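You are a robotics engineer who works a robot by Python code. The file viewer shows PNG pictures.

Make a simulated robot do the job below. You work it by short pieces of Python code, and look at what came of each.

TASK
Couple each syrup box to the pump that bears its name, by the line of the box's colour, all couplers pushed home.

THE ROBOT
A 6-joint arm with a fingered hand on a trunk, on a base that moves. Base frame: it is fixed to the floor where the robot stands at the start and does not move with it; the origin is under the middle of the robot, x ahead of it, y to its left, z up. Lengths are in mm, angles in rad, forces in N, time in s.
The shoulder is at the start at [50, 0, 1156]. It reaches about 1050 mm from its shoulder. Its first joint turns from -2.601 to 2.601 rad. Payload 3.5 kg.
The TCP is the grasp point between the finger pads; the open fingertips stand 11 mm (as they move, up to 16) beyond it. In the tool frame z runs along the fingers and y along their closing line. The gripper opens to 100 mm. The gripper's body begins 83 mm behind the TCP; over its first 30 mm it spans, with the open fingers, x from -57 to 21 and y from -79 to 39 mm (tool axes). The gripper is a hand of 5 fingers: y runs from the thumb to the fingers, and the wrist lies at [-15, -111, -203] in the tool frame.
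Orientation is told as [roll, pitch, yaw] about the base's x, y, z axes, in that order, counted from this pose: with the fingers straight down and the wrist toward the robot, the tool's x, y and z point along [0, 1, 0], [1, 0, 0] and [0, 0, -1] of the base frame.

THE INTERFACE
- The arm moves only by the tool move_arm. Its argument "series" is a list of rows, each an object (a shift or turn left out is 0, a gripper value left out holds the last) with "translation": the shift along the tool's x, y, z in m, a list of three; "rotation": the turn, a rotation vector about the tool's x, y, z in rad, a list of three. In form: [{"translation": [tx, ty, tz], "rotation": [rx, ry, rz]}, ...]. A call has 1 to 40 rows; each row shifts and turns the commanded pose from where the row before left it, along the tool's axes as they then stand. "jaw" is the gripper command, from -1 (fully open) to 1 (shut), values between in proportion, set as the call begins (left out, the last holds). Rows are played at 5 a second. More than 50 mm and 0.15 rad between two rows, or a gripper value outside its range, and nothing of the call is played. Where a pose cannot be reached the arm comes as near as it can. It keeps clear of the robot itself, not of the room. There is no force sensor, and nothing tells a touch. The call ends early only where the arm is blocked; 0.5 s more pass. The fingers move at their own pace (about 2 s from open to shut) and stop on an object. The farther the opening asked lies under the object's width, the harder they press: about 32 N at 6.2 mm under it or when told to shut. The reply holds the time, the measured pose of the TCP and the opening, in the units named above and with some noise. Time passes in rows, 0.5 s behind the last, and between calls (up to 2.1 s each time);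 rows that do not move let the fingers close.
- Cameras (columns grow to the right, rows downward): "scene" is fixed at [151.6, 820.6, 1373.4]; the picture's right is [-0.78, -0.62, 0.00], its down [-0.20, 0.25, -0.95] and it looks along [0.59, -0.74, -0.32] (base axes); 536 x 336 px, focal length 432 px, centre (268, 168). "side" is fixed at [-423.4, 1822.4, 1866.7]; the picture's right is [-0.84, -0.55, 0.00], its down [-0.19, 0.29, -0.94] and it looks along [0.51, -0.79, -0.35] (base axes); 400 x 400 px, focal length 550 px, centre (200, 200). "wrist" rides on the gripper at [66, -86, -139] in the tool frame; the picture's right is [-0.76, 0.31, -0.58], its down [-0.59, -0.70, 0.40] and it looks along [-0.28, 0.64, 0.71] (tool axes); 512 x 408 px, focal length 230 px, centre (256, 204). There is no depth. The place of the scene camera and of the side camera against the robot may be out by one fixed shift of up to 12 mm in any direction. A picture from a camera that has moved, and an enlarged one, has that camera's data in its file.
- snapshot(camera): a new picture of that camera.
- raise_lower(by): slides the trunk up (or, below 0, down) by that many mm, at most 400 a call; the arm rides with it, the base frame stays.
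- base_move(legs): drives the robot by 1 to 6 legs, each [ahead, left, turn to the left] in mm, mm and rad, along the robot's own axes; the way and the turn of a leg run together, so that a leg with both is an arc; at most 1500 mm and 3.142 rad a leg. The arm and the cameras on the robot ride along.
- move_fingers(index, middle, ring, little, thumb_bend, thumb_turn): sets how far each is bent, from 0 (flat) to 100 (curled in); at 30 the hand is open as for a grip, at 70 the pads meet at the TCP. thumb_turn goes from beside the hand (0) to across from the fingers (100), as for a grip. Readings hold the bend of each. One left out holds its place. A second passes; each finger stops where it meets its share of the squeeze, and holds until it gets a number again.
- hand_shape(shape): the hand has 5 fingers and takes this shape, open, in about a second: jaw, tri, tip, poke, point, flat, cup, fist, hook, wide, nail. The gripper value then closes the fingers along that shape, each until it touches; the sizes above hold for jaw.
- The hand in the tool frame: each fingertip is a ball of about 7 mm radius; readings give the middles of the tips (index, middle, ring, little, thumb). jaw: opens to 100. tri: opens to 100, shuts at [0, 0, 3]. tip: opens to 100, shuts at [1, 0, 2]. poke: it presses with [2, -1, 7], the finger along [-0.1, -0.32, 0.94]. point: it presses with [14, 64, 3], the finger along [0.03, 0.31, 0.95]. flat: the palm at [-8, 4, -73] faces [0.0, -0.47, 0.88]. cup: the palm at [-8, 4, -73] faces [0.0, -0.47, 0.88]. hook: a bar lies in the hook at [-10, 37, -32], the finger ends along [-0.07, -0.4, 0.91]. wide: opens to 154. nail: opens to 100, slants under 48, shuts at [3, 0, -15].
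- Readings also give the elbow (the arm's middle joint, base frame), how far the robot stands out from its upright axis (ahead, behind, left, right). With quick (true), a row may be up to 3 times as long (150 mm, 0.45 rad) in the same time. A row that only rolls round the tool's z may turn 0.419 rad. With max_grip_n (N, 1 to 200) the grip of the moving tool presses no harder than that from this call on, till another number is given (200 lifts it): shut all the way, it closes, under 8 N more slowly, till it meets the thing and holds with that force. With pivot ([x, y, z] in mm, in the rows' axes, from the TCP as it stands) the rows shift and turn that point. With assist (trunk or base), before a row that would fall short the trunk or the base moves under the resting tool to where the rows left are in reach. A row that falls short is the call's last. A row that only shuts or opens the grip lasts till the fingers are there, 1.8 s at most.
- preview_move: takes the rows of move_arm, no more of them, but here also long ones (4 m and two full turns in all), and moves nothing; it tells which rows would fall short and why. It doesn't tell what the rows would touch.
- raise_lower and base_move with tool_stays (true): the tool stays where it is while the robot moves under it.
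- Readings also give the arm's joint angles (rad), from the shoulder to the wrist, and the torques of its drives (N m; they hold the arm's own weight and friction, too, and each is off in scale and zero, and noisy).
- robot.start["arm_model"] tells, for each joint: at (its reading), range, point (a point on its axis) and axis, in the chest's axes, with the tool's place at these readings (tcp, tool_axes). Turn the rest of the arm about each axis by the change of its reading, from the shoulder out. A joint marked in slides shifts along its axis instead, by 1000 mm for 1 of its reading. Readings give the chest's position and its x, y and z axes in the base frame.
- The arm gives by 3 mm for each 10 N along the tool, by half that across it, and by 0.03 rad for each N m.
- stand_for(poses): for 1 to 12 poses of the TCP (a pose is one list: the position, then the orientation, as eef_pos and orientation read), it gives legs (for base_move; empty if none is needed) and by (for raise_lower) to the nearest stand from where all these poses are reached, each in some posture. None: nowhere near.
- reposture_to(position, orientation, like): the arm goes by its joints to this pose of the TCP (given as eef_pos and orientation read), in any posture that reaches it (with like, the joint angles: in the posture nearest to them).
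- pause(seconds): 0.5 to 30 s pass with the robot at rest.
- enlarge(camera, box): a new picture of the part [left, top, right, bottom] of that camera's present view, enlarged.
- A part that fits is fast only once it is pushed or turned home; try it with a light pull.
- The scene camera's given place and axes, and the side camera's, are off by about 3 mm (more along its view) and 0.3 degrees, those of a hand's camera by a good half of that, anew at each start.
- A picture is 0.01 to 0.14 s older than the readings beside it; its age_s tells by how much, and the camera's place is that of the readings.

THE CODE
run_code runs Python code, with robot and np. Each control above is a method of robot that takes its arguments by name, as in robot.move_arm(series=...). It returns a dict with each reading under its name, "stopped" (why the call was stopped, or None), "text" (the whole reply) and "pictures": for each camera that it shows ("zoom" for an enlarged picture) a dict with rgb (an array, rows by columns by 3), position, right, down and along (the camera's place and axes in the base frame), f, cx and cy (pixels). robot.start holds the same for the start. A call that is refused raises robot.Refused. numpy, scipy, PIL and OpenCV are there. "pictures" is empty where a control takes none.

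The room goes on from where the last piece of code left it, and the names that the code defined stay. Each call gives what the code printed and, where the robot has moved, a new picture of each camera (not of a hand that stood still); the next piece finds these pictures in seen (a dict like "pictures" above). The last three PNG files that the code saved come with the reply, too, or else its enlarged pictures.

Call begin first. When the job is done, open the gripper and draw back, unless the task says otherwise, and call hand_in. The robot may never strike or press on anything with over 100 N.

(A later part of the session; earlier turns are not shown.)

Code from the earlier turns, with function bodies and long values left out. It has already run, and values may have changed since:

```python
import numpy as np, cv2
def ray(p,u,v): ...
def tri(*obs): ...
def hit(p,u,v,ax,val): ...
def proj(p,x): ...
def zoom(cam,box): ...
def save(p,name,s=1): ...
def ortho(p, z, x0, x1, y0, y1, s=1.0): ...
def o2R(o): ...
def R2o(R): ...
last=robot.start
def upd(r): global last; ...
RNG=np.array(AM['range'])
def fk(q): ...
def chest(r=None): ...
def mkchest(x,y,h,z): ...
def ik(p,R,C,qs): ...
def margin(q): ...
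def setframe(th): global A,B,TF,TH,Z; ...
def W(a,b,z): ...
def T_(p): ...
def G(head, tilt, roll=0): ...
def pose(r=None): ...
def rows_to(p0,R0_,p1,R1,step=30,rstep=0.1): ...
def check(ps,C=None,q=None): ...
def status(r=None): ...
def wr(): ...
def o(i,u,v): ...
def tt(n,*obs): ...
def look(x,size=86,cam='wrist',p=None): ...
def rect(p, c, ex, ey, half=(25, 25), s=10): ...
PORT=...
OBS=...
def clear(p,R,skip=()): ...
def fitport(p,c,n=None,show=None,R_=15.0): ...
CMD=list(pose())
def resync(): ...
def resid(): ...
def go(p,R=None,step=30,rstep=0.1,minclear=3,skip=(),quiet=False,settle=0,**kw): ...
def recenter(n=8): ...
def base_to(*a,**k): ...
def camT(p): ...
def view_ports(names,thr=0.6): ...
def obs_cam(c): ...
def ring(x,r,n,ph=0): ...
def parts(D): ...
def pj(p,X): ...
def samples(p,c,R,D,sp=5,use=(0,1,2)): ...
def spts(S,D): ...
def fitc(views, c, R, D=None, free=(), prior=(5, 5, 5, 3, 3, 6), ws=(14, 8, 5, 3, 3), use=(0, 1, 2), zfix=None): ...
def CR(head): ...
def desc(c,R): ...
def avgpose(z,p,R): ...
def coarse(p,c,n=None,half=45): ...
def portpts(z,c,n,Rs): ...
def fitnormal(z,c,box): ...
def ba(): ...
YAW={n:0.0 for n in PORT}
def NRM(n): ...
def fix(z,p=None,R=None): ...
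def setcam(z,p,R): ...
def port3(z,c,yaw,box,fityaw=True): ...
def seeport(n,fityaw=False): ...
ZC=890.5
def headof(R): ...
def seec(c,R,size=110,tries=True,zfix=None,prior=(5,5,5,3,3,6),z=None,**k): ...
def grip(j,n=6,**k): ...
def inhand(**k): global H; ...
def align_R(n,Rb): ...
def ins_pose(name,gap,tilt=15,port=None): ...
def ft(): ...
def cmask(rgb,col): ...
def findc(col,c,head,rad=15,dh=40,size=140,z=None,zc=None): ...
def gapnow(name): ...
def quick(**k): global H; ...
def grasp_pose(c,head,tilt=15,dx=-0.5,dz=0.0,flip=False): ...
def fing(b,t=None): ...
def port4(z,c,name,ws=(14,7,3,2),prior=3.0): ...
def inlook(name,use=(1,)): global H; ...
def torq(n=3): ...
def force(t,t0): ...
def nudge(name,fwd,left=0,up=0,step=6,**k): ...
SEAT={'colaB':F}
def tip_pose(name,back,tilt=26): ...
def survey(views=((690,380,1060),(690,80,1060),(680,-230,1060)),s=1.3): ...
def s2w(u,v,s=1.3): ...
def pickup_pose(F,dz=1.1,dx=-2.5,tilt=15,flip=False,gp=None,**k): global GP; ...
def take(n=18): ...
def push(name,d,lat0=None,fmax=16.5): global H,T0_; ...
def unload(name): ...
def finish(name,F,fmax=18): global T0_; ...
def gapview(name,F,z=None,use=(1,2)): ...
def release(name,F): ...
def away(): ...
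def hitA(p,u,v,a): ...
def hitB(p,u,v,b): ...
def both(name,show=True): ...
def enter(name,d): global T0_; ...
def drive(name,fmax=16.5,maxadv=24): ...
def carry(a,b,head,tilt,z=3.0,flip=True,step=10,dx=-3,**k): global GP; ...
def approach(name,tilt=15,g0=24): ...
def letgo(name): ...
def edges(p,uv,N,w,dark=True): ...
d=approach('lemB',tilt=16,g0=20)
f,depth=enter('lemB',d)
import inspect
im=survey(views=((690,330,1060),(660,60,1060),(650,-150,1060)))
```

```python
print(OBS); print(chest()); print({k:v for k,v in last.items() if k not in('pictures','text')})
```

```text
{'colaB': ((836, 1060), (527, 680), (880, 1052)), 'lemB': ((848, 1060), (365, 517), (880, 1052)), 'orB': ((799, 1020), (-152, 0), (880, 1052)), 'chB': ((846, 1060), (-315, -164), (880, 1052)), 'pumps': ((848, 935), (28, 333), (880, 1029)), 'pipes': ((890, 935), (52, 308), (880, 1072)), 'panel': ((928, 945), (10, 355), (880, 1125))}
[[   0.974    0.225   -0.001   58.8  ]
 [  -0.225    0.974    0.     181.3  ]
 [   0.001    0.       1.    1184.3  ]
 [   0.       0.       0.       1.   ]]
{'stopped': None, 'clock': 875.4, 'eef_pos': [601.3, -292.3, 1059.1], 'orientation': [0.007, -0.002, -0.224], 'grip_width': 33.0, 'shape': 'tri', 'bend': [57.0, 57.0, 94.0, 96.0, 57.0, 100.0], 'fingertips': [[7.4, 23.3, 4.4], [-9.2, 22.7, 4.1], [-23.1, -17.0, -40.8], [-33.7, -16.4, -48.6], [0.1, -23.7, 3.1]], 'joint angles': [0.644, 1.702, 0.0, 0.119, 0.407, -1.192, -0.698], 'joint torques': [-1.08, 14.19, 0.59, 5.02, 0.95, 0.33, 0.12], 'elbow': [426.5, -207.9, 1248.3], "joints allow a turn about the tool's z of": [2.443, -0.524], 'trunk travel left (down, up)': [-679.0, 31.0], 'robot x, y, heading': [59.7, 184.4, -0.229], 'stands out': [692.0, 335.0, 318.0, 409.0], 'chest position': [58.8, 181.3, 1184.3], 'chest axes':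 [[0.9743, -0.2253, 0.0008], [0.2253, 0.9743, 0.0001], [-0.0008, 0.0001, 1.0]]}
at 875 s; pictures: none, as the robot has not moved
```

```python
C0=chest();b0=T_(np.r_[last['robot x, y, heading'][:2],0])
GP=np.array([0.0,-0.4,3.5])
def path_y(tilt=15):
    ps=[]
    for h in [60,30,0,-30,-60]: ps.append((W(570,-90,960),G(h,tilt)))
    p,R=grasp_pose(W(557,-81,ZC),-90,tilt=tilt,dx=-2.5,dz=1.1)
    ps+= [(p+Z*35,R),(p,R),(p+Z*60,R),(W(600,-40,975),G(-70,15)),(W(680,10,975),G(-40,15)),(W(760,50,960),G(-10,15)),(W(795,60,940),G(0,16)),(W(835,60,936),G(0,16)),(W(835,60,936),G(0,26))]
    return ps
for a in (-80,-40,0,40,80):
    row=[]
    for b in (-100,0,100,193,280,360):
        C=C0.copy();C[:3,3]+=A*(a-b0[0])+B*(b-b0[1])
        m,qs=check(path_y(),C=C);m1=margin(qs[6]).min()
        row.append('%5.2f/%5.2f(j6 %.2f j7 %.2f)'%(m,m1,qs[6][5],qs[6][6]))
    print(a,' '.join(row))
```

```text
-80 -0.33/-0.33(j6 -2.11 j7 3.33) -0.17/-0.17(j6 -2.08 j7 3.17) -0.11/-0.03(j6 -2.04 j7 3.02) -0.06/ 0.01(j6 -2.00 j7 2.89) -0.02/ 0.05(j6 -1.95 j7 2.77) -0.02/ 0.05(j6 -1.92 j7 2.68)
-40 -0.34/-0.34(j6 -2.10 j7 3.34) -0.17/-0.17(j6 -2.07 j7 3.17) -0.11/-0.02(j6 -2.03 j7 3.01) -0.06/ 0.02(j6 -1.98 j7 2.87) -0.01/ 0.07(j6 -1.94 j7 2.76)  0.04/ 0.11(j6 -1.90 j7 2.66)
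0 -0.35/-0.35(j6 -2.09 j7 3.35) -0.24/-0.17(j6 -2.06 j7 3.17) -0.16/-0.01(j6 -2.02 j7 3.00) -0.06/ 0.04(j6 -1.97 j7 2.86)  0.01/ 0.09(j6 -1.92 j7 2.74)  0.06/ 0.13(j6 -1.88 j7 2.64)
40 -0.39/-0.36(j6 -2.08 j7 3.36) -0.35/-0.17(j6 -2.05 j7 3.18) -0.28/ 0.00(j6 -2.00 j7 2.99) -0.16/ 0.05(j6 -1.95 j7 2.84) -0.01/ 0.10(j6 -1.90 j7 2.72)  0.08/ 0.15(j6 -1.86 j7 2.62)
80 -0.51/-0.38(j6 -2.07 j7 3.38) -0.47/-0.18(j6 -2.04 j7 3.18) -0.39/ 0.02(j6 -1.99 j7 2.99) -0.26/ 0.07(j6 -1.93 j7 2.83) -0.10/ 0.13(j6 -1.88 j7 2.70)  0.07/ 0.17(j6 -1.84 j7 2.60)
at 875 s; pictures: none, as the robot has not moved
```

```python
C=C0.copy();C[:3,3]+=A*(20-b0[0])+B*(360-b0[1])
m,qs=check(path_y(),C=C);print(m);print(qs.round(2));print(RNG)
go(W(600,-280+0,1060),G(90,0),quiet=True) if False else None
```

```text
0.06581320019338266
[[ 0.89  1.51  0.    0.1   0.5  -1.01 -0.43]
 [ 0.79  1.51  0.    0.07  0.06 -0.82  0.33]
 [ 0.66  1.51  0.    0.07 -0.44 -0.96  1.15]
 [ 0.57  1.52  0.    0.11 -0.66 -1.29  1.73]
 [ 0.54  1.52  0.    0.17 -0.68 -1.65  2.16]
 [ 0.55  1.48  0.    0.22 -0.55 -1.91  2.61]
 [ 0.55  1.43  0.    0.23 -0.54 -1.87  2.63]
 [ 0.55  1.52  0.    0.22 -0.56 -1.94  2.59]
 [ 0.45  1.54  0.    0.2  -0.64 -1.82  2.35]
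 [ 0.34  1.54  0.    0.19 -0.69 -1.57  2.03]
 [ 0.28  1.52  0.    0.19 -0.65 -1.26  1.67]
 [ 0.28  1.49  0.    0.2  -0.61 -1.12  1.56]
 [ 0.26  1.49  0.    0.24 -0.62 -1.13  1.57]
 [ 0.28  1.47  0.    0.21 -0.63 -0.96  1.69]]
[[-2.566  2.566]
 [ 0.663  2.409]
 [ 0.     0.   ]
 [ 0.     0.332]
 [-2.862  2.862]
 [-2.007  2.007]
 [-3.002  3.002]]
at 875 s; pictures: none, as the robot has not moved
```

```python
base_to(20,360)
print(T_(CMD[0]))
go(W(585,-112,975),G(90,6),settle=2)
F=findc('yellow',W(557,-81,ZC),-90,rad=10,dh=16)
save(F['ims'][0],'a.png')
```

```text
base [ 18.009 357.11    0.   ] -0.224 None
t 876.9 abz [ 656.1   17.7 1059.9] w 33.0 q [ 0.65  1.7   0.    0.12  0.4  -1.19 -0.7 ] stopped None
[ 655.815   18.959 1059.8  ]
t 879.7 cmd [ 585. -112.  975.] res [-0.3 -1.8 -0.2 -0.3  0.  -0. ] w 33.0 q [ 0.9   1.56  0.    0.17  0.58 -1.24 -0.96]
   found c [556.4 -80.8 890.5] head -86.8 pitch 0.4 roll 0.7 | tool [ 24.7 -28.7  86.8] fit 0.24 115/126
at 880 s; pictures: scene, wrist, side, a.png
```

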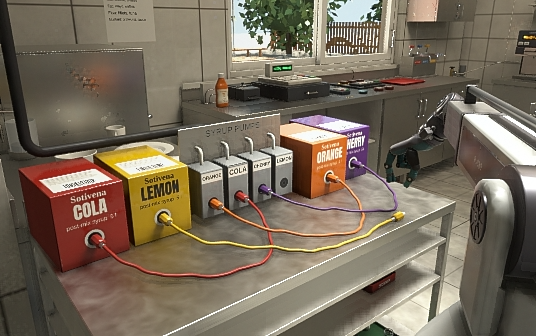

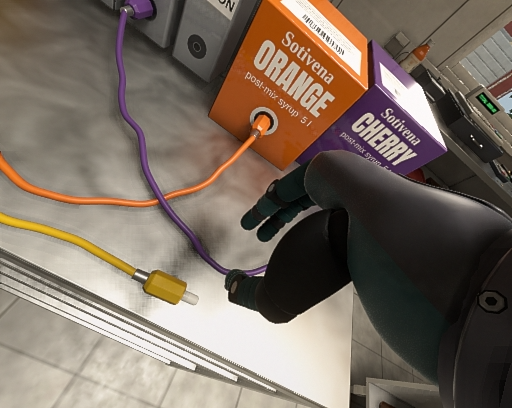

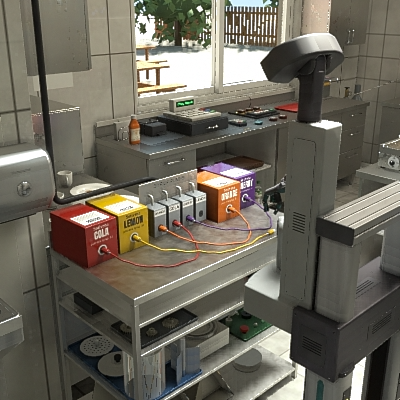

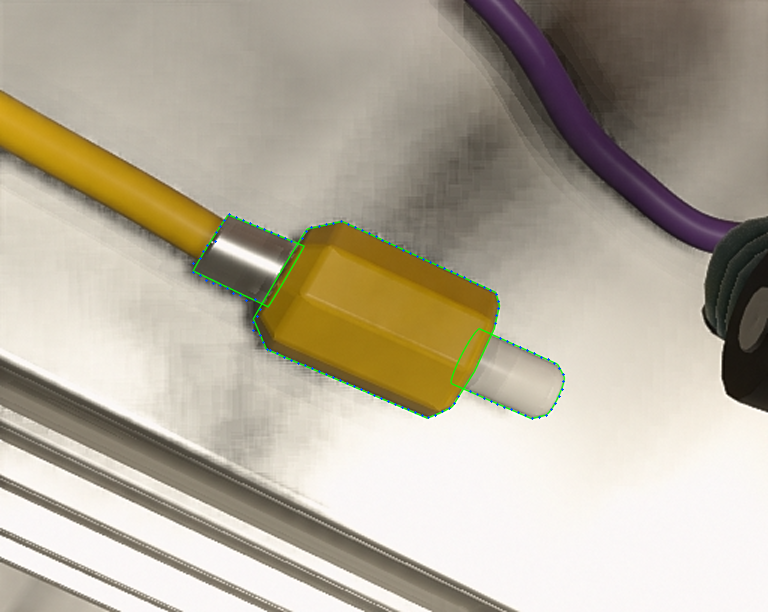

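```python
FY=F
p,R=grasp_pose(np.r_[F['c'][:2],ZC],headof(F['R']),tilt=15,dx=-2.5,dz=1.1)
print(clear(p,R),check([(W(570,-90,960),G(h,15)) for h in (60,30,0,-30,-60)]+[(p+Z*45,R),(p,R)])[0])
go(W(565,-85,960),G(10,15));go(W(558,-80,940),G(headof(F['R']),15))
H=pickup_pose(FY);save(H['ims'][0],'a.png')
```

```text
(np.float64(88.5), 'orB', 16) 0.11074268037944068
t 883.1 cmd [565. -85. 960.] res [-0.  -0.7  0.  -0.3 -0.1 -0.2] w 33.0 q [ 0.7   1.51  0.    0.06 -0.31 -0.87  0.91]
t 886.9 cmd [558. -80. 940.] res [ 0.   2.2 -1.2 -0.3  0.2 -0.1] w 33.0 q [ 0.55  1.5   0.    0.22 -0.58 -1.9   2.56]
   cpl c [557.1 -80.1 891. ] head -86.6 pitch 0.1 roll 0.7 | tool [-3.7 -1.5 23.2] fit 0.21 92/100
   off [ 1.1  1.1 -0.9]
t 889.9 cmd [556.9 -76.4 898. ] res [-1.5 -0.4  0.8 -0.2  0.2  0.1] w 33.0 q [ 0.55  1.44  0.    0.22 -0.56 -1.85  2.59]
   cpl c [555.6 -79.7 890.8] head -86.6 pitch 0.0 roll 0.7 | tool [1.2 0.3 8.3] fit 0.26 127/133
   correction [-0.7  0.  -3.2]
t 890.8 cmd [556.2 -76.3 894.8] res [-0.1 -0.9  1.5 -0.2  0.2  0.1] w 33.0 q [ 0.55  1.43  0.    0.22 -0.56 -1.84  2.59]
   cpl c [556.1 -80.3 890.8] head -86.5 pitch 0.1 roll 0.7 | tool [ 2.9 -0.7  5.8] fit 0.25 124/133
   want [ 2.1 -0.4  5.2]
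at 891 s; pictures: scene, wrist, side, a.png
```

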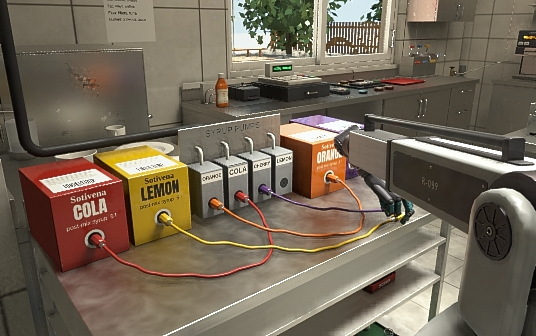

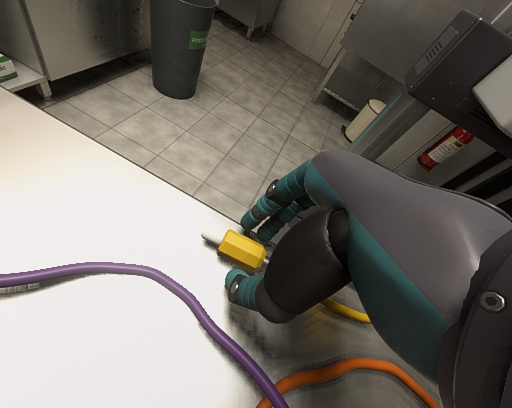

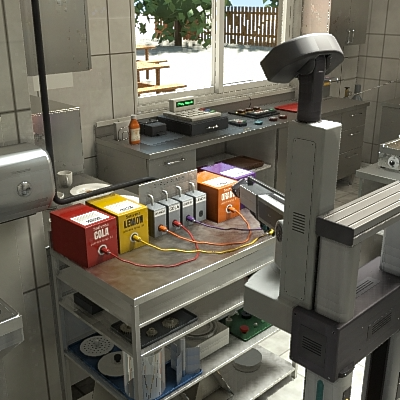

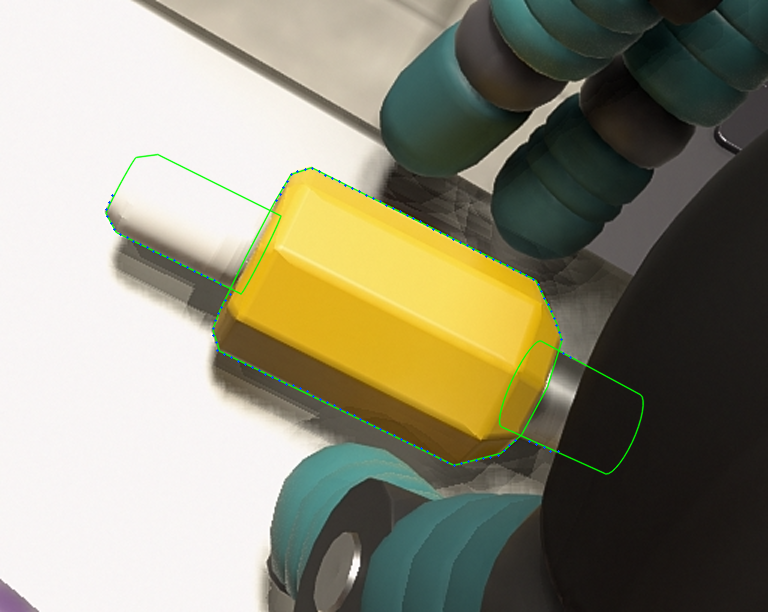

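```python
take()
go(CMD[0]+Z*12,step=6,settle=1,quiet=True);quick()
go(CMD[0]+Z*25+A*8+B*8,step=10,settle=1,quiet=True);quick()
save(look(H['c'],110)['rgb'],'a.png')
```

```text
grip 16.0 [[8.3, 15.1, 4.4], [-9.1, 15.0, 3.1]] [0.0, -14.8, 1.7] [64.0, 64.0, 100.0, 100.0, 64.0, 100.0] res [-0.1 -0.9  1.5 -0.2  0.2  0.1]
      tips [8.3, 15.1, 4.4] [-9.1, 15.0, 3.1] [0.0, -14.8, 1.7] [64.0, 64.0, 100.0, 100.0, 64.0, 100.0] 16.4
   cpl c [558.  -79.7 894.7] head -84.4 pitch 4.8 roll -0.6 | tool [ 3.4 -2.6  1.8] fit 0.65 64/95
   cpl c [555.1 -81.  903.8] head -89.6 pitch -0.7 roll 4.2 | tool [ 2.8 -0.1  4.8] fit 0.26 98/109
   t 895.8 c [564.3 -70.9 929.1] head -89.8 pitch -0.3 roll 5.4 | tool [ 3.  -0.6  4. ] 111/129 w 16.6
at 896 s; pictures: scene, wrist, side, a.png
```

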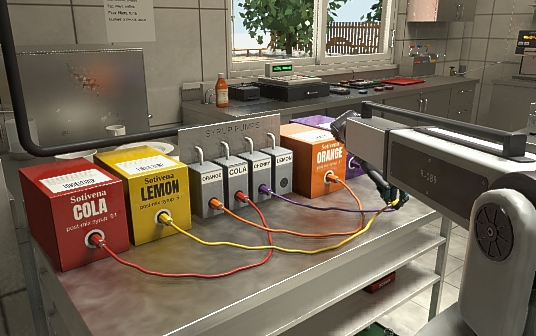

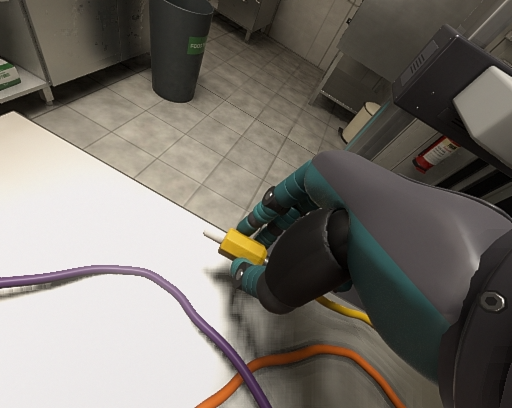

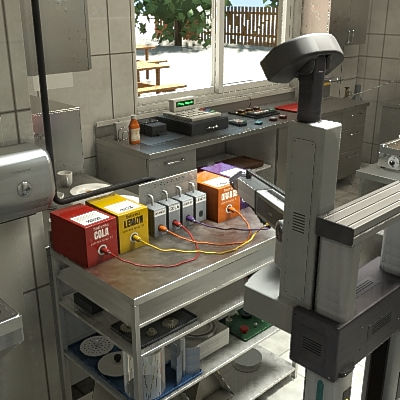

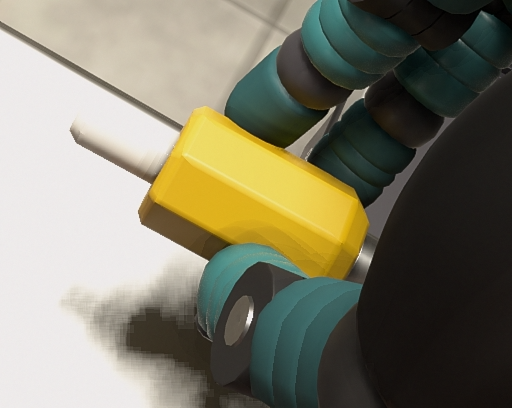

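```python
go(W(595,-45,975),G(-72,15),step=18,quiet=True);quick()
go(W(655,-5,985),G(-48,15),step=18,quiet=True);quick()
go(W(720,35,980),G(-24,15),step=18,quiet=True);quick()
save(look(H['c'],110)['rgb'],'a.png')
```

```text
t 897.6 c [594.9 -48.3 972.1] head -75.1 pitch -0.6 roll 5.8 | tool [ 2.9 -0.3  4.5] 102/113 w 16.6
   t 899.0 c [657.2  -7.8 982.1] head -50.9 pitch -0.5 roll 5.7 | tool [ 2.9 -0.2  4.6] 102/118 w 16.6
   t 900.4 c [722.   34.2 976.4] head -27.3 pitch -0.8 roll 6.1 | tool [ 3.  -0.2  4.6] 106/118 w 16.6
at 900 s; pictures: scene, wrist, side, a.png
```

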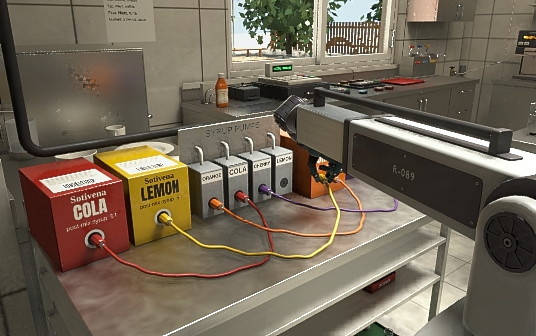

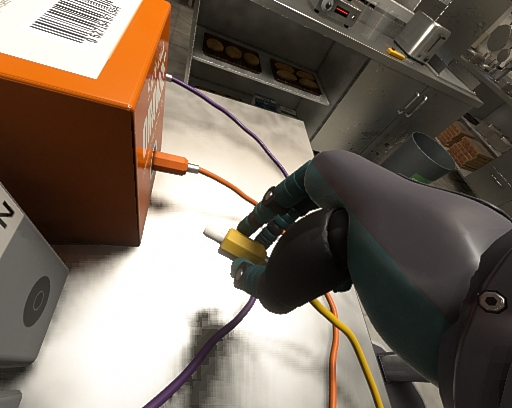

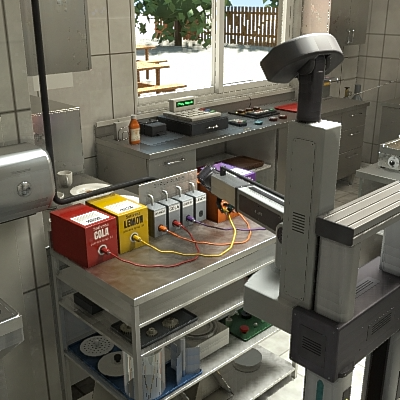

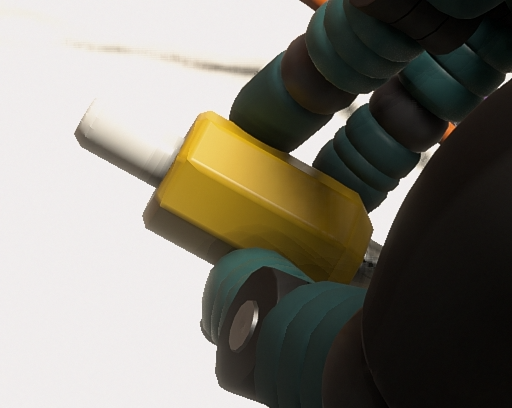

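```python
for g in (20,0,-16): print(g,clear(*ins_pose('lemP',g,16)))
go(W(765,58,960),G(0,16),step=15,quiet=True);quick()
go(W(793,60,942),G(2,16),step=12,quiet=True);quick()
d=approach('lemP',tilt=16,g0=20);print(d)
```

```text
20 (np.float64(14.3), 'orB', 3)
0 (np.float64(13.1), 'orB', 4)
-16 (np.float64(1.5), 'pumps', 0)
   t 901.9 c [767.9  60.  954.8] head -3.1 pitch 0.3 roll 5.9 | tool [ 2.9 -0.   5. ] 125/138 w 16.6
   t 902.8 c [795.8  60.7 936.2] head -0.9 pitch 0.2 roll 5.6 | tool [ 2.9 -0.   5. ] 123/137 w 16.6
t 903.6 cmd [789.8  60.1 938.5] res [-1.2  0.9 -1.6  0.1  0.   0.1] w 16.6 q [ 0.29  1.49  0.    0.19 -0.59 -1.09  1.49]
   t 903.6 c [792.   61.2 933.3] head -0.2 pitch -0.6 roll 5.8 | tool [ 2.8 -0.   5. ] 120/136 w 16.6
t 904.2 cmd [791.7  60.1 938.5] res [-2.   0.6 -1.1 -0.2  0.2 -0.2] w 16.6 q [ 0.29  1.49  0.    0.19 -0.6  -1.08  1.5 ]
   t 904.2 c [793.5  60.6 933.7] head -0.1 pitch 0.1 roll 4.9 | tool [2.8 0.1 5.2] 126/139 w 16.6
   port [847.7  61.9 936. ] good 1.00 | gap 21.5 left 1.26 up 2.31 | by readings 22.4 -0.3 0.7
   blended [21.84  0.5   0.95]
t 905.2 cmd [802.6  60.6 939.4] res [ 0.1 -0.7  0.4 -0.3  0.2  0.2] w 16.6 q [ 0.28  1.49  0.    0.2  -0.6  -1.08  1.5 ]
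   t 905.2 c [805.4  60.8 935.6] head 0.0 pitch -0.4 roll 4.7 | tool [2.8 0.  5.1] 125/138 w 16.6
   port [848.7  61.3 935.8] good 1.00 | gap 10.7 left 0.47 up 0.48 | by readings 10.5 -0.4 -0.9
   blended [10.82 -0.06 -0.48]
t 906.0 cmd [810.4  60.5 938.9] res [-0.9 -0.2 -1.3 -0.3  0.2  0.2] w 16.6 q [ 0.28  1.49  0.    0.21 -0.6  -1.08  1.5 ]
   t 906.0 c [813.3  61.2 934.4] head 0.3 pitch 0.0 roll 4.0 | tool [2.7 0.1 5.3] 117/134 w 16.6
   port [849.   61.8 936.2] good 1.00 | gap 3.1 left 0.46 up 1.79 | by readings 2.6 -1.0 0.0
   blended [ 3.26 -0.28  0.47]
[ 3.265 -0.283  0.472]
at 906 s; pictures: scene, wrist, side, a.png
```

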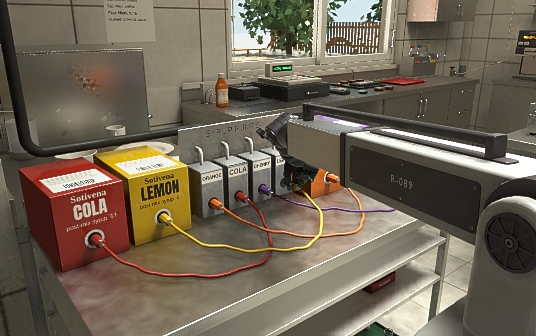

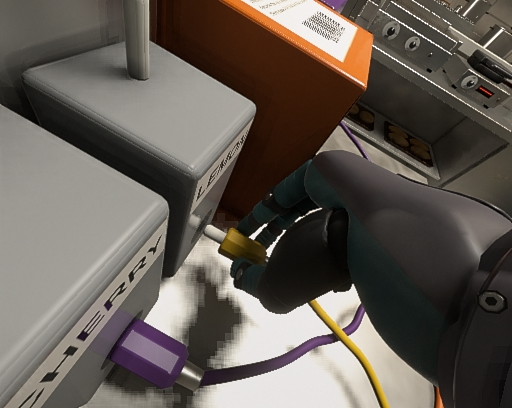

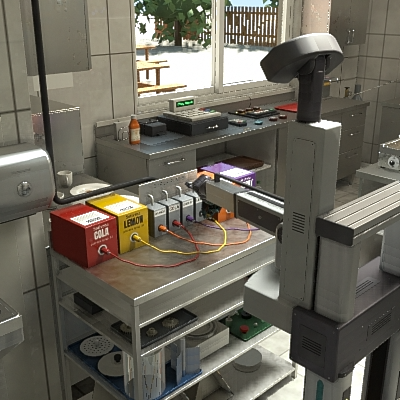

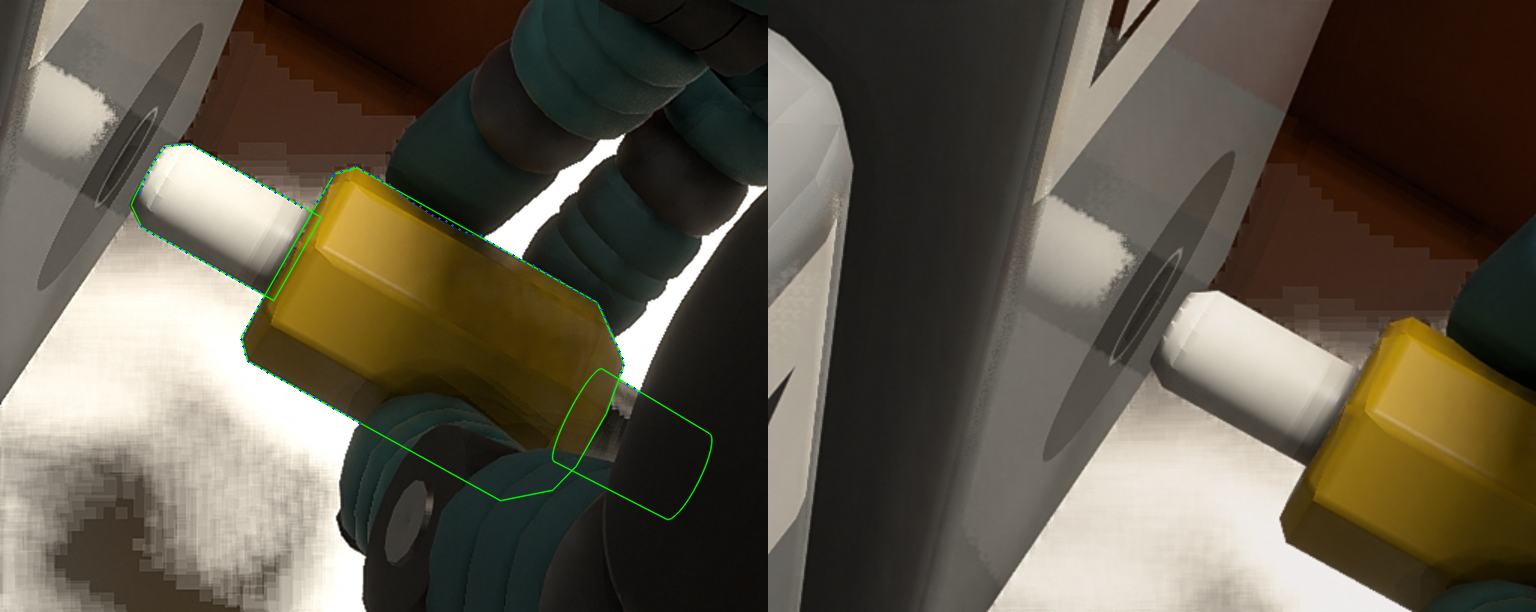

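```python
f,depth=enter('lemP',d)
```

```text
t 908.1 c [820.1  60.3 935. ] head 0.8 pitch -0.3 roll 3.7 | tool [ 2.4 -0.1  5.1] 69/82 | shoulder gap 11.5 left 0.0 up -0.6 tq [-1.49, 16.61, 1.1, 1.75, 0.05, 0.73, 0.24]
   F [2.6 0.4 0.5] depth 4.2 slip [-0.3 -0.2 -0.2]
at 908 s; pictures: scene, wrist, side, a.png
```

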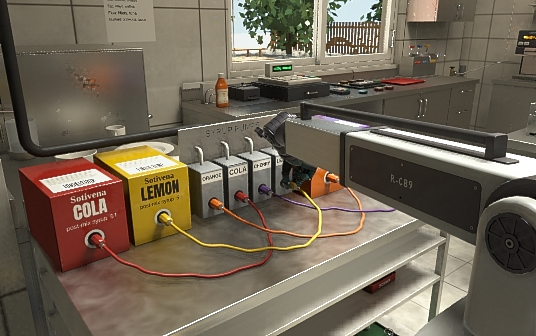

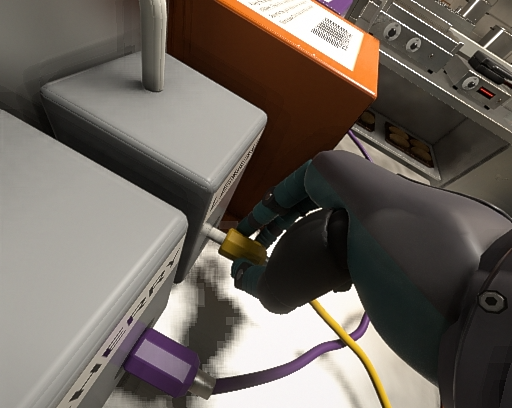

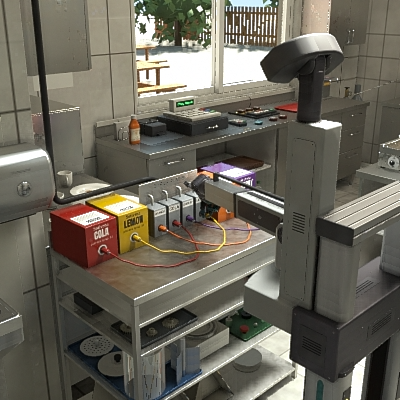

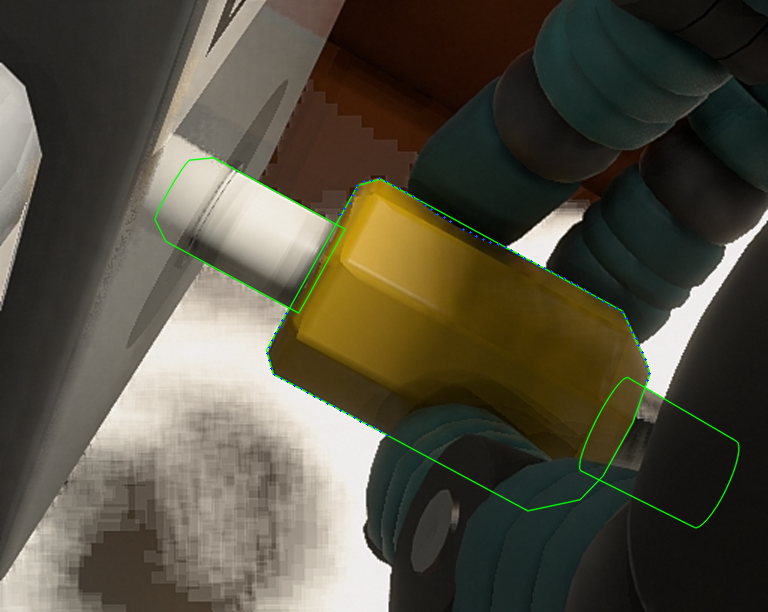

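```python
drive('lemP',fmax=17.5,maxadv=24)
```

```text
adv 3 F [3.8 0.7 0. ]
   t 909.8 c [822.   60.9 934.4] head 0.8 pitch 0.1 roll 3.9 | tool [ 2.3 -0.1  5. ] 71/82 | shoulder gap 9.6 left -0.6 up 0.1 tq [-1.9, 16.55, 1.56, 2.55, 0.09, 0.89, 0.09]
   adv 6 F [5.1 1.1 0.6]
   t 911.0 c [824.5  60.3 935.1] head 1.0 pitch -0.5 roll 4.0 | tool [ 2.  -0.1  5. ] 71/82 | shoulder gap 7.1 left 0.1 up -0.7 tq [-3.02, 17.24, 0.58, 3.69, 0.13, 1.25, 0.12]
   adv 9 F [8.3 1.2 0.2]
   t 912.2 c [825.8  59.7 934.5] head 0.8 pitch -0.7 roll 3.0 | tool [1.4 0.2 5.5] 67/82 | shoulder gap 5.8 left 0.6 up -0.1 tq [-3.85, 18.09, 1.29, 7.23, 0.37, 1.85, 0.29]
   adv 11 F [11.9  0.9 -0.3]
   t 913.2 c [827.4  60.5 934.5] head 0.5 pitch -1.7 roll 2.6 | tool [0.8 0.2 5.4] 70/83 | shoulder gap 4.2 left -0.2 up -0.0 tq [-5.32, 18.16, 1.02, 10.97, 0.5, 2.6, 0.35]
   adv 13 F [14.5  1.3 -0.6]
   t 914.2 c [827.1  60.1 934.2] head 0.3 pitch -2.3 roll 2.9 | tool [0.5 0.1 5.3] 69/83 | shoulder gap 4.4 left 0.3 up 0.2 tq [-6.23, 19.62, 1.37, 13.55, 0.62, 3.01, 0.39]
   adv 15 F [16.1  0.8 -2.4]
   t 915.2 c [828.2  61.3 935. ] head -0.0 pitch -2.0 roll 3.5 | tool [-0.3 -0.2  4.3] 64/80 | shoulder gap 3.3 left -1.0 up -0.5 tq [-6.66, 17.77, 0.95, 15.5, 0.81, 3.17, 0.42]
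   adv 17 F [14.5  1.2 -1.9]
   t 916.3 c [829.7  60.4 935.3] head 1.1 pitch -1.3 roll 5.6 | tool [-1.2 -0.   4.3] 59/82 | shoulder gap 1.9 left -0.1 up -0.9 tq [-5.85, 17.86, 0.93, 12.83, 0.74, 2.89, 0.36]
   adv 19 F [13.2  0.2 -0.8]
   t 917.3 c [831.8  60.7 935.4] head 1.5 pitch -1.4 roll 6.3 | tool [-1.2 -0.1  4.4] 46/61 | shoulder gap -0.2 left -0.4 up -0.9 tq [-4.22, 18.94, 0.73, 12.25, 0.43, 2.72, 0.38]
   adv 21 F [17.1 -0.6 -2.8]
   t 918.3 c [831.7  60.  935.6] head 1.8 pitch -1.4 roll 7.1 | tool [-1.4 -0.5  3.9] 44/57 | shoulder gap -0.1 left 0.4 up -1.2 tq [-5.84, 17.71, 1.04, 16.58, 0.62, 3.33, 0.45]
   adv 23 F [20.   0.6 -2.6]
   t 919.3 c [831.7  60.  936.3] head 2.1 pitch -1.4 roll 8.4 | tool [-1.6 -0.6  3.6] 41/54 | shoulder gap -0.2 left 0.3 up -1.8 tq [-7.08, 18.45, 0.92, 19.07, 0.93, 4.0, 0.55]
at 919 s; pictures: scene, wrist, side, a.png
```

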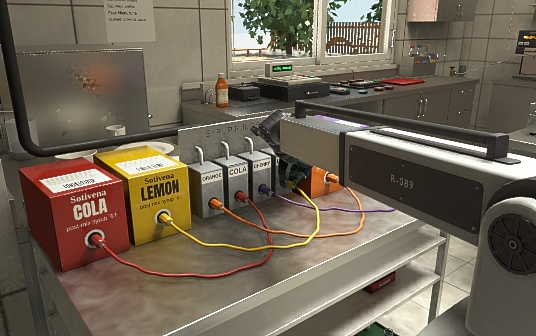

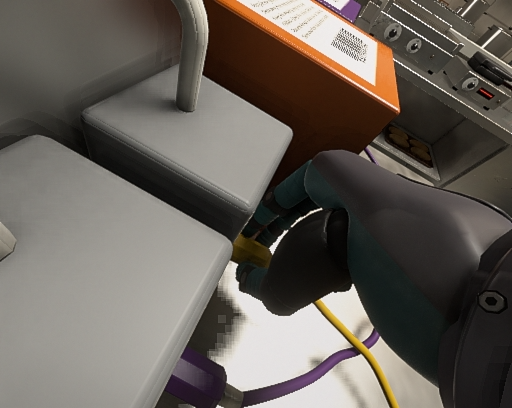

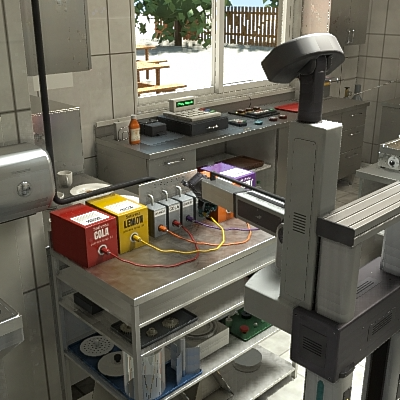

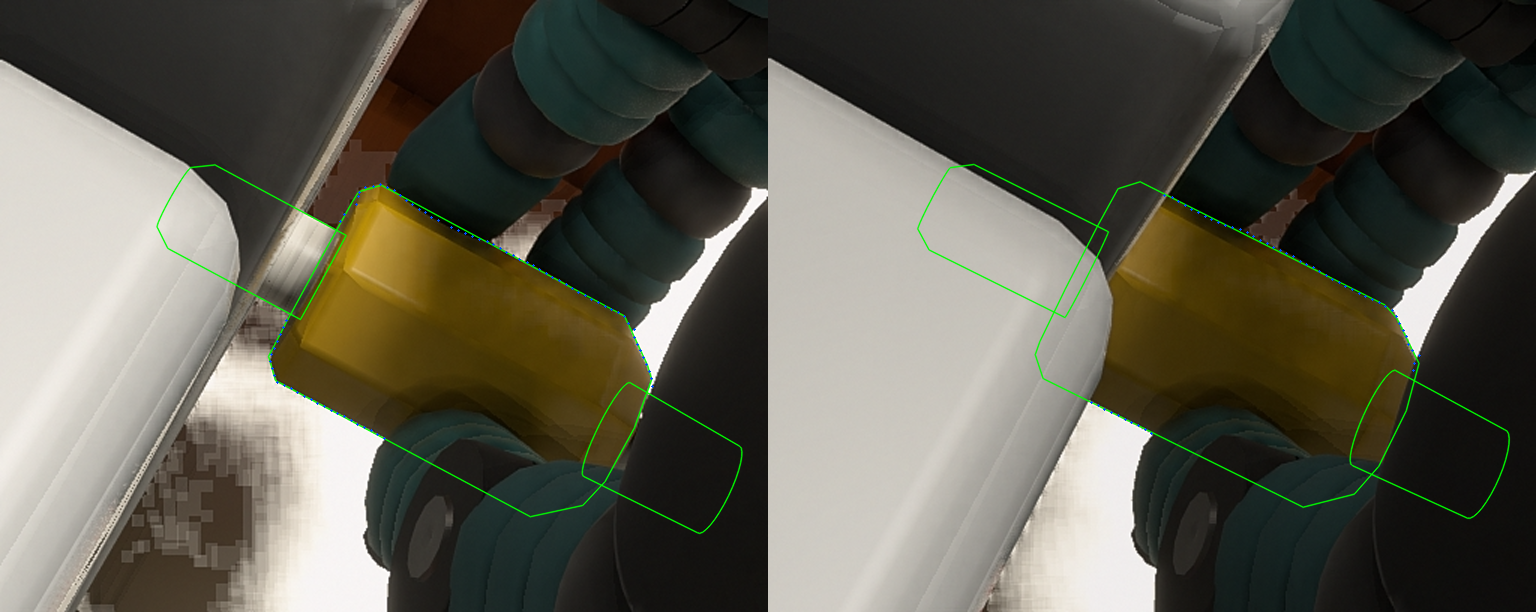

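```python
F=letgo('lemP')
```

```text
unloaded [ 0.7  0.5 -1.5]
   pull [-4.8  1.2 -2.1]
      tips [5.7, 24.4, 3.7] [-10.9, 24.3, 5.1] [-3.1, -26.8, 3.2] [56.0, 56.0, 100.0, 100.0, 56.0, 100.0] 36.3
       c [831.4  61.8 935.2] head -0.8 pitch 1.8 roll 3.6 tool [ 5.9 -1.8 36.5] 115/125 | GAP 0.27 (good 0.66; readings 0.1) port [848.7  61.7 935.9]
       c [831.4  61.9 935.2] head -0.6 pitch 2.3 roll 3.0 tool [ 5.9 -1.8 36.5] 116/126 | GAP 0.26 (good 0.66; readings 0.1) port [848.7  61.7 935.9]
at 929 s; pictures: scene, wrist, side, a.png
```

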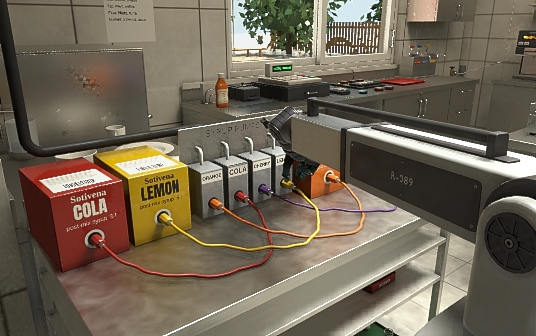

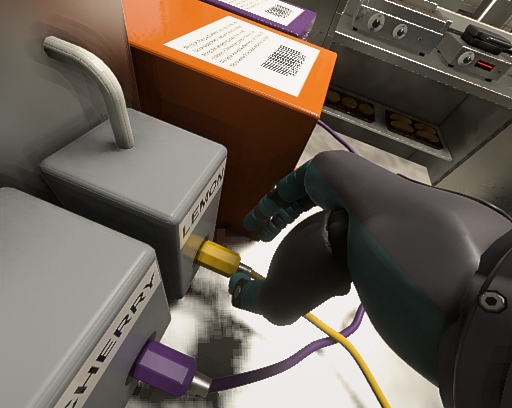

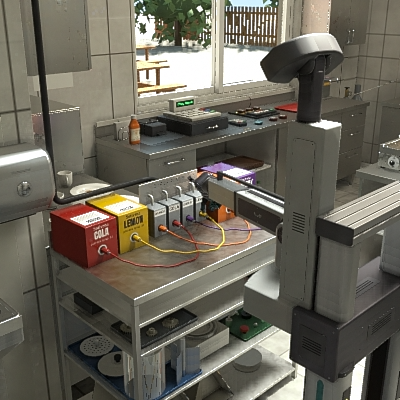

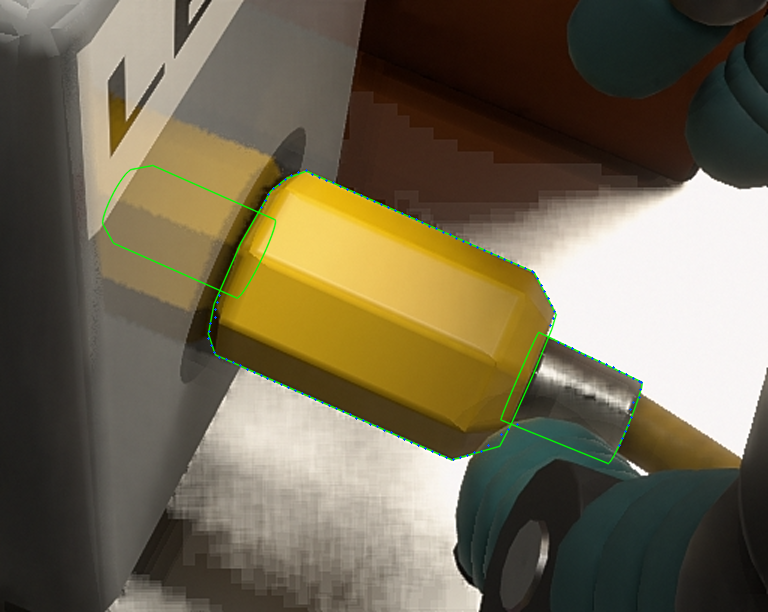

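```python
def inspect_port(name):
    p,R=tip_pose(name,44,tilt=24);p=p+Z*34
    t=T_(CMD[0]);go(W(min(t[0],745),t[1],1010),quiet=True,step=25)
    tp=T_(p);go(W(min(tp[0]-45,745),tp[1],1010),R,quiet=True,step=35)
    go(p,R,step=18,settle=3,quiet=True)
    F=SEAT.get(name) or dict(c=PORT[name]-NRM(name)*17.3,R=CR(YAW[name]))
    print(name);F=gapview(name,F);F=gapview(name,F,z=F['z'])
    im=F['z']['rgb'].copy();cv2.putText(im,name,(10,25),0,0.8,(0,255,0),2);return F,im
go(CMD[0]+Z*30-A*30,step=15,quiet=True);grip(0.33,3)
FIN={};ims=[]
for n in ['chP','colaP','orP','lemB','colaB']:
    FIN[n],im=inspect_port(n);ims.append(im)
save(np.vstack([np.hstack(ims[:3]),np.hstack(ims[3:]+[ims[0]*0])]),'fin.png')
```

```text
grip 35.6 [[8.6, 24.1, 4.4], [-9.1, 24.5, 2.7]] [-0.4, -23.6, 2.2] [57.0, 57.0, 94.0, 96.0, 55.0, 100.0] res [-0.1 -0.1 -1.6 -0.3  0.1  0.2]
chP
       c [831.9 140.7 935.4] head -0.5 pitch 2.3 roll 5.2 tool [11.5 -1.3 45.4] 109/113 | GAP 0.06 (good 0.65; readings -0.3) port [849.  140.4 935.9]
       c [831.9 140.7 935.3] head -0.4 pitch 2.4 roll 5.1 tool [11.5 -1.3 45.4] 109/113 | GAP 0.06 (good 0.65; readings -0.3) port [849.  140.4 935.9]
colaP
       c [831.9 221.4 934.8] head -0.2 pitch 2.4 roll 4.1 tool [12.1 -1.4 46.3] 113/120 | GAP 0.12 (good 0.63; readings -0.2) port [849.  221.4 935.7]
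       c [831.9 221.4 934.7] head -0.2 pitch 2.5 roll 3.7 tool [12.1 -1.3 46.3] 114/121 | GAP 0.13 (good 0.63; readings -0.2) port [849.  221.4 935.7]
orP
       c [831.4 300.7 935.3] head 1.0 pitch 2.9 roll 8.8 tool [12.1 -0.  46. ] 117/122 | GAP -0.03 (good 0.65; readings 0.6) port [848.4 300.8 935.6]
       c [831.4 300.7 935.3] head 0.8 pitch 2.6 roll 8.6 tool [12.1  0.  46.1] 116/122 | GAP -0.03 (good 0.65; readings 0.6) port [848.4 300.8 935.6]
lemB
       c [832.7 441.1 934.6] head 0.0 pitch 2.2 roll 3.8 tool [10.1 -2.1 45.6] 111/119 | GAP 0.16 (good 0.68; readings -0.2) port [849.9 441.4 936.2]
       c [832.7 441.1 934.6] head 0.1 pitch 2.3 roll 3.3 tool [10.1 -2.1 45.7] 111/118 | GAP 0.15 (good 0.68; readings -0.2) port [849.9 441.4 936.2]
colaB
       c [822.9 601.5 935.2] head 4.3 pitch 2.3 roll 7.7 tool [12.1  0.1 44.7] 119/123 | GAP 0.35 (good 0.69; readings 0.4) port [840.2 602.8 935.8]
       c [822.9 601.5 935.1] head 4.1 pitch 2.0 roll 7.6 tool [12.   0.1 44.8] 119/123 | GAP 0.34 (good 0.69; readings 0.4) port [840.2 602.8 935.8]
at 950 s; pictures: scene, wrist, side, fin.png
```

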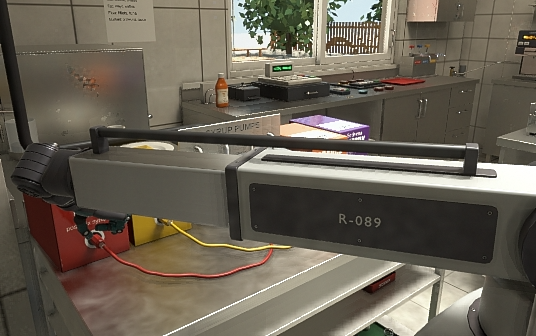

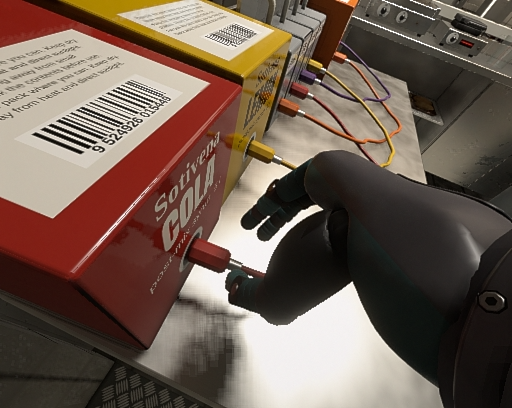

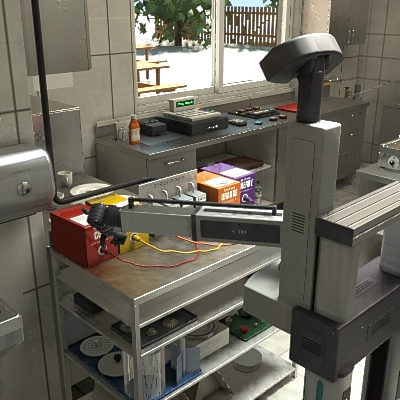

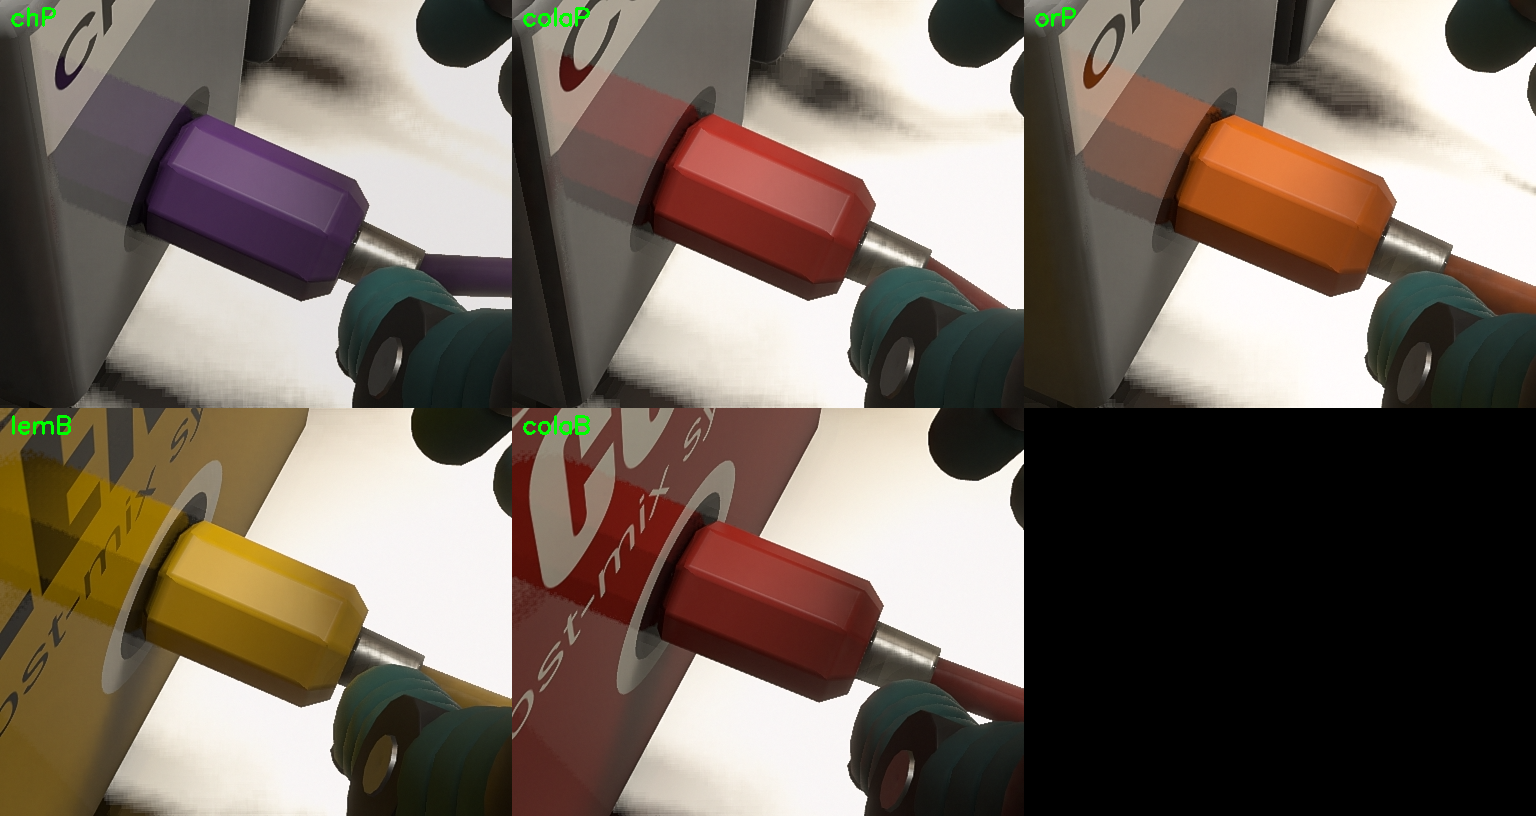

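```python
go(W(720,560,1030),G(0,20),step=25,quiet=True);go(W(690,250,1030),step=40,quiet=True)
base_to(18,120);print(T_(CMD[0]))
ims=[]
def inspect2(name):
    p,R=tip_pose(name,44,tilt=24);p=p+Z*34;tp=T_(p)
    t=T_(CMD[0]);go(W(min(t[0],700),t[1],1010),quiet=True,step=25)
    go(W(700,tp[1],1010),R,quiet=True,step=35);go(p,R,step=18,settle=3,quiet=True)
    F=SEAT.get(name) or dict(c=PORT[name]-NRM(name)*17.3,R=CR(YAW[name]))
    print(name);F=gapview(name,F);F=gapview(name,F,z=F['z'])
    im=F['z']['rgb'].copy();cv2.putText(im,name,(10,25),0,0.8,(0,255,0),2);return F,im
for n in ['lemP','orB','chB']:
    FIN[n],im=inspect2(n);ims.append(im)
save(np.hstack(ims),'fin.png')
```

```text
base [ 22.89  113.252   0.   ] -0.218 None
t 956.0 abz [ 693.6    7.9 1029.7] w 35.8 q [-0.    1.63  0.    0.06 -0.67 -1.34  1.75] stopped None
[ 693.617    7.439 1029.6  ]
lemP
       c [831.3  61.5 934.8] head -0.5 pitch 2.6 roll 3.4 tool [11.8 -1.2 45.6] 116/122 | GAP 0.27 (good 0.66; readings 0.2) port [848.6  61.2 935.4]
       c [831.3  61.4 934.7] head -0.6 pitch 2.4 roll 3.1 tool [11.8 -1.1 45.7] 115/122 | GAP 0.26 (good 0.66; readings 0.2) port [848.6  61.2 935.4]
orB
       c [783.9 -75.8 934.2] head -0.8 pitch 2.4 roll 5.7 tool [13.4  0.2 47.1] 119/126 | GAP 0.19 (good 0.70; readings 0.0) port [801.  -76.4 934.6]
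       c [783.9 -75.9 934. ] head -0.7 pitch 2.6 roll 5.4 tool [13.3  0.3 47.3] 120/126 | GAP 0.17 (good 0.70; readings 0.0) port [801.  -76.4 934.6]
chB
       c [ 829.6 -238.   935.2] head -0.7 pitch 2.4 roll 5.5 tool [11.7 -0.3 46.9] 115/118 | GAP 0.18 (good 0.64; readings 0.4) port [ 846.8 -238.3  936.1]
       c [ 829.7 -238.   935.1] head -0.6 pitch 2.6 roll 5.2 tool [11.7 -0.2 46.9] 115/119 | GAP 0.16 (good 0.64; readings 0.3) port [ 846.8 -238.3  936.1]
at 971 s; pictures: scene, wrist, side, fin.png
```

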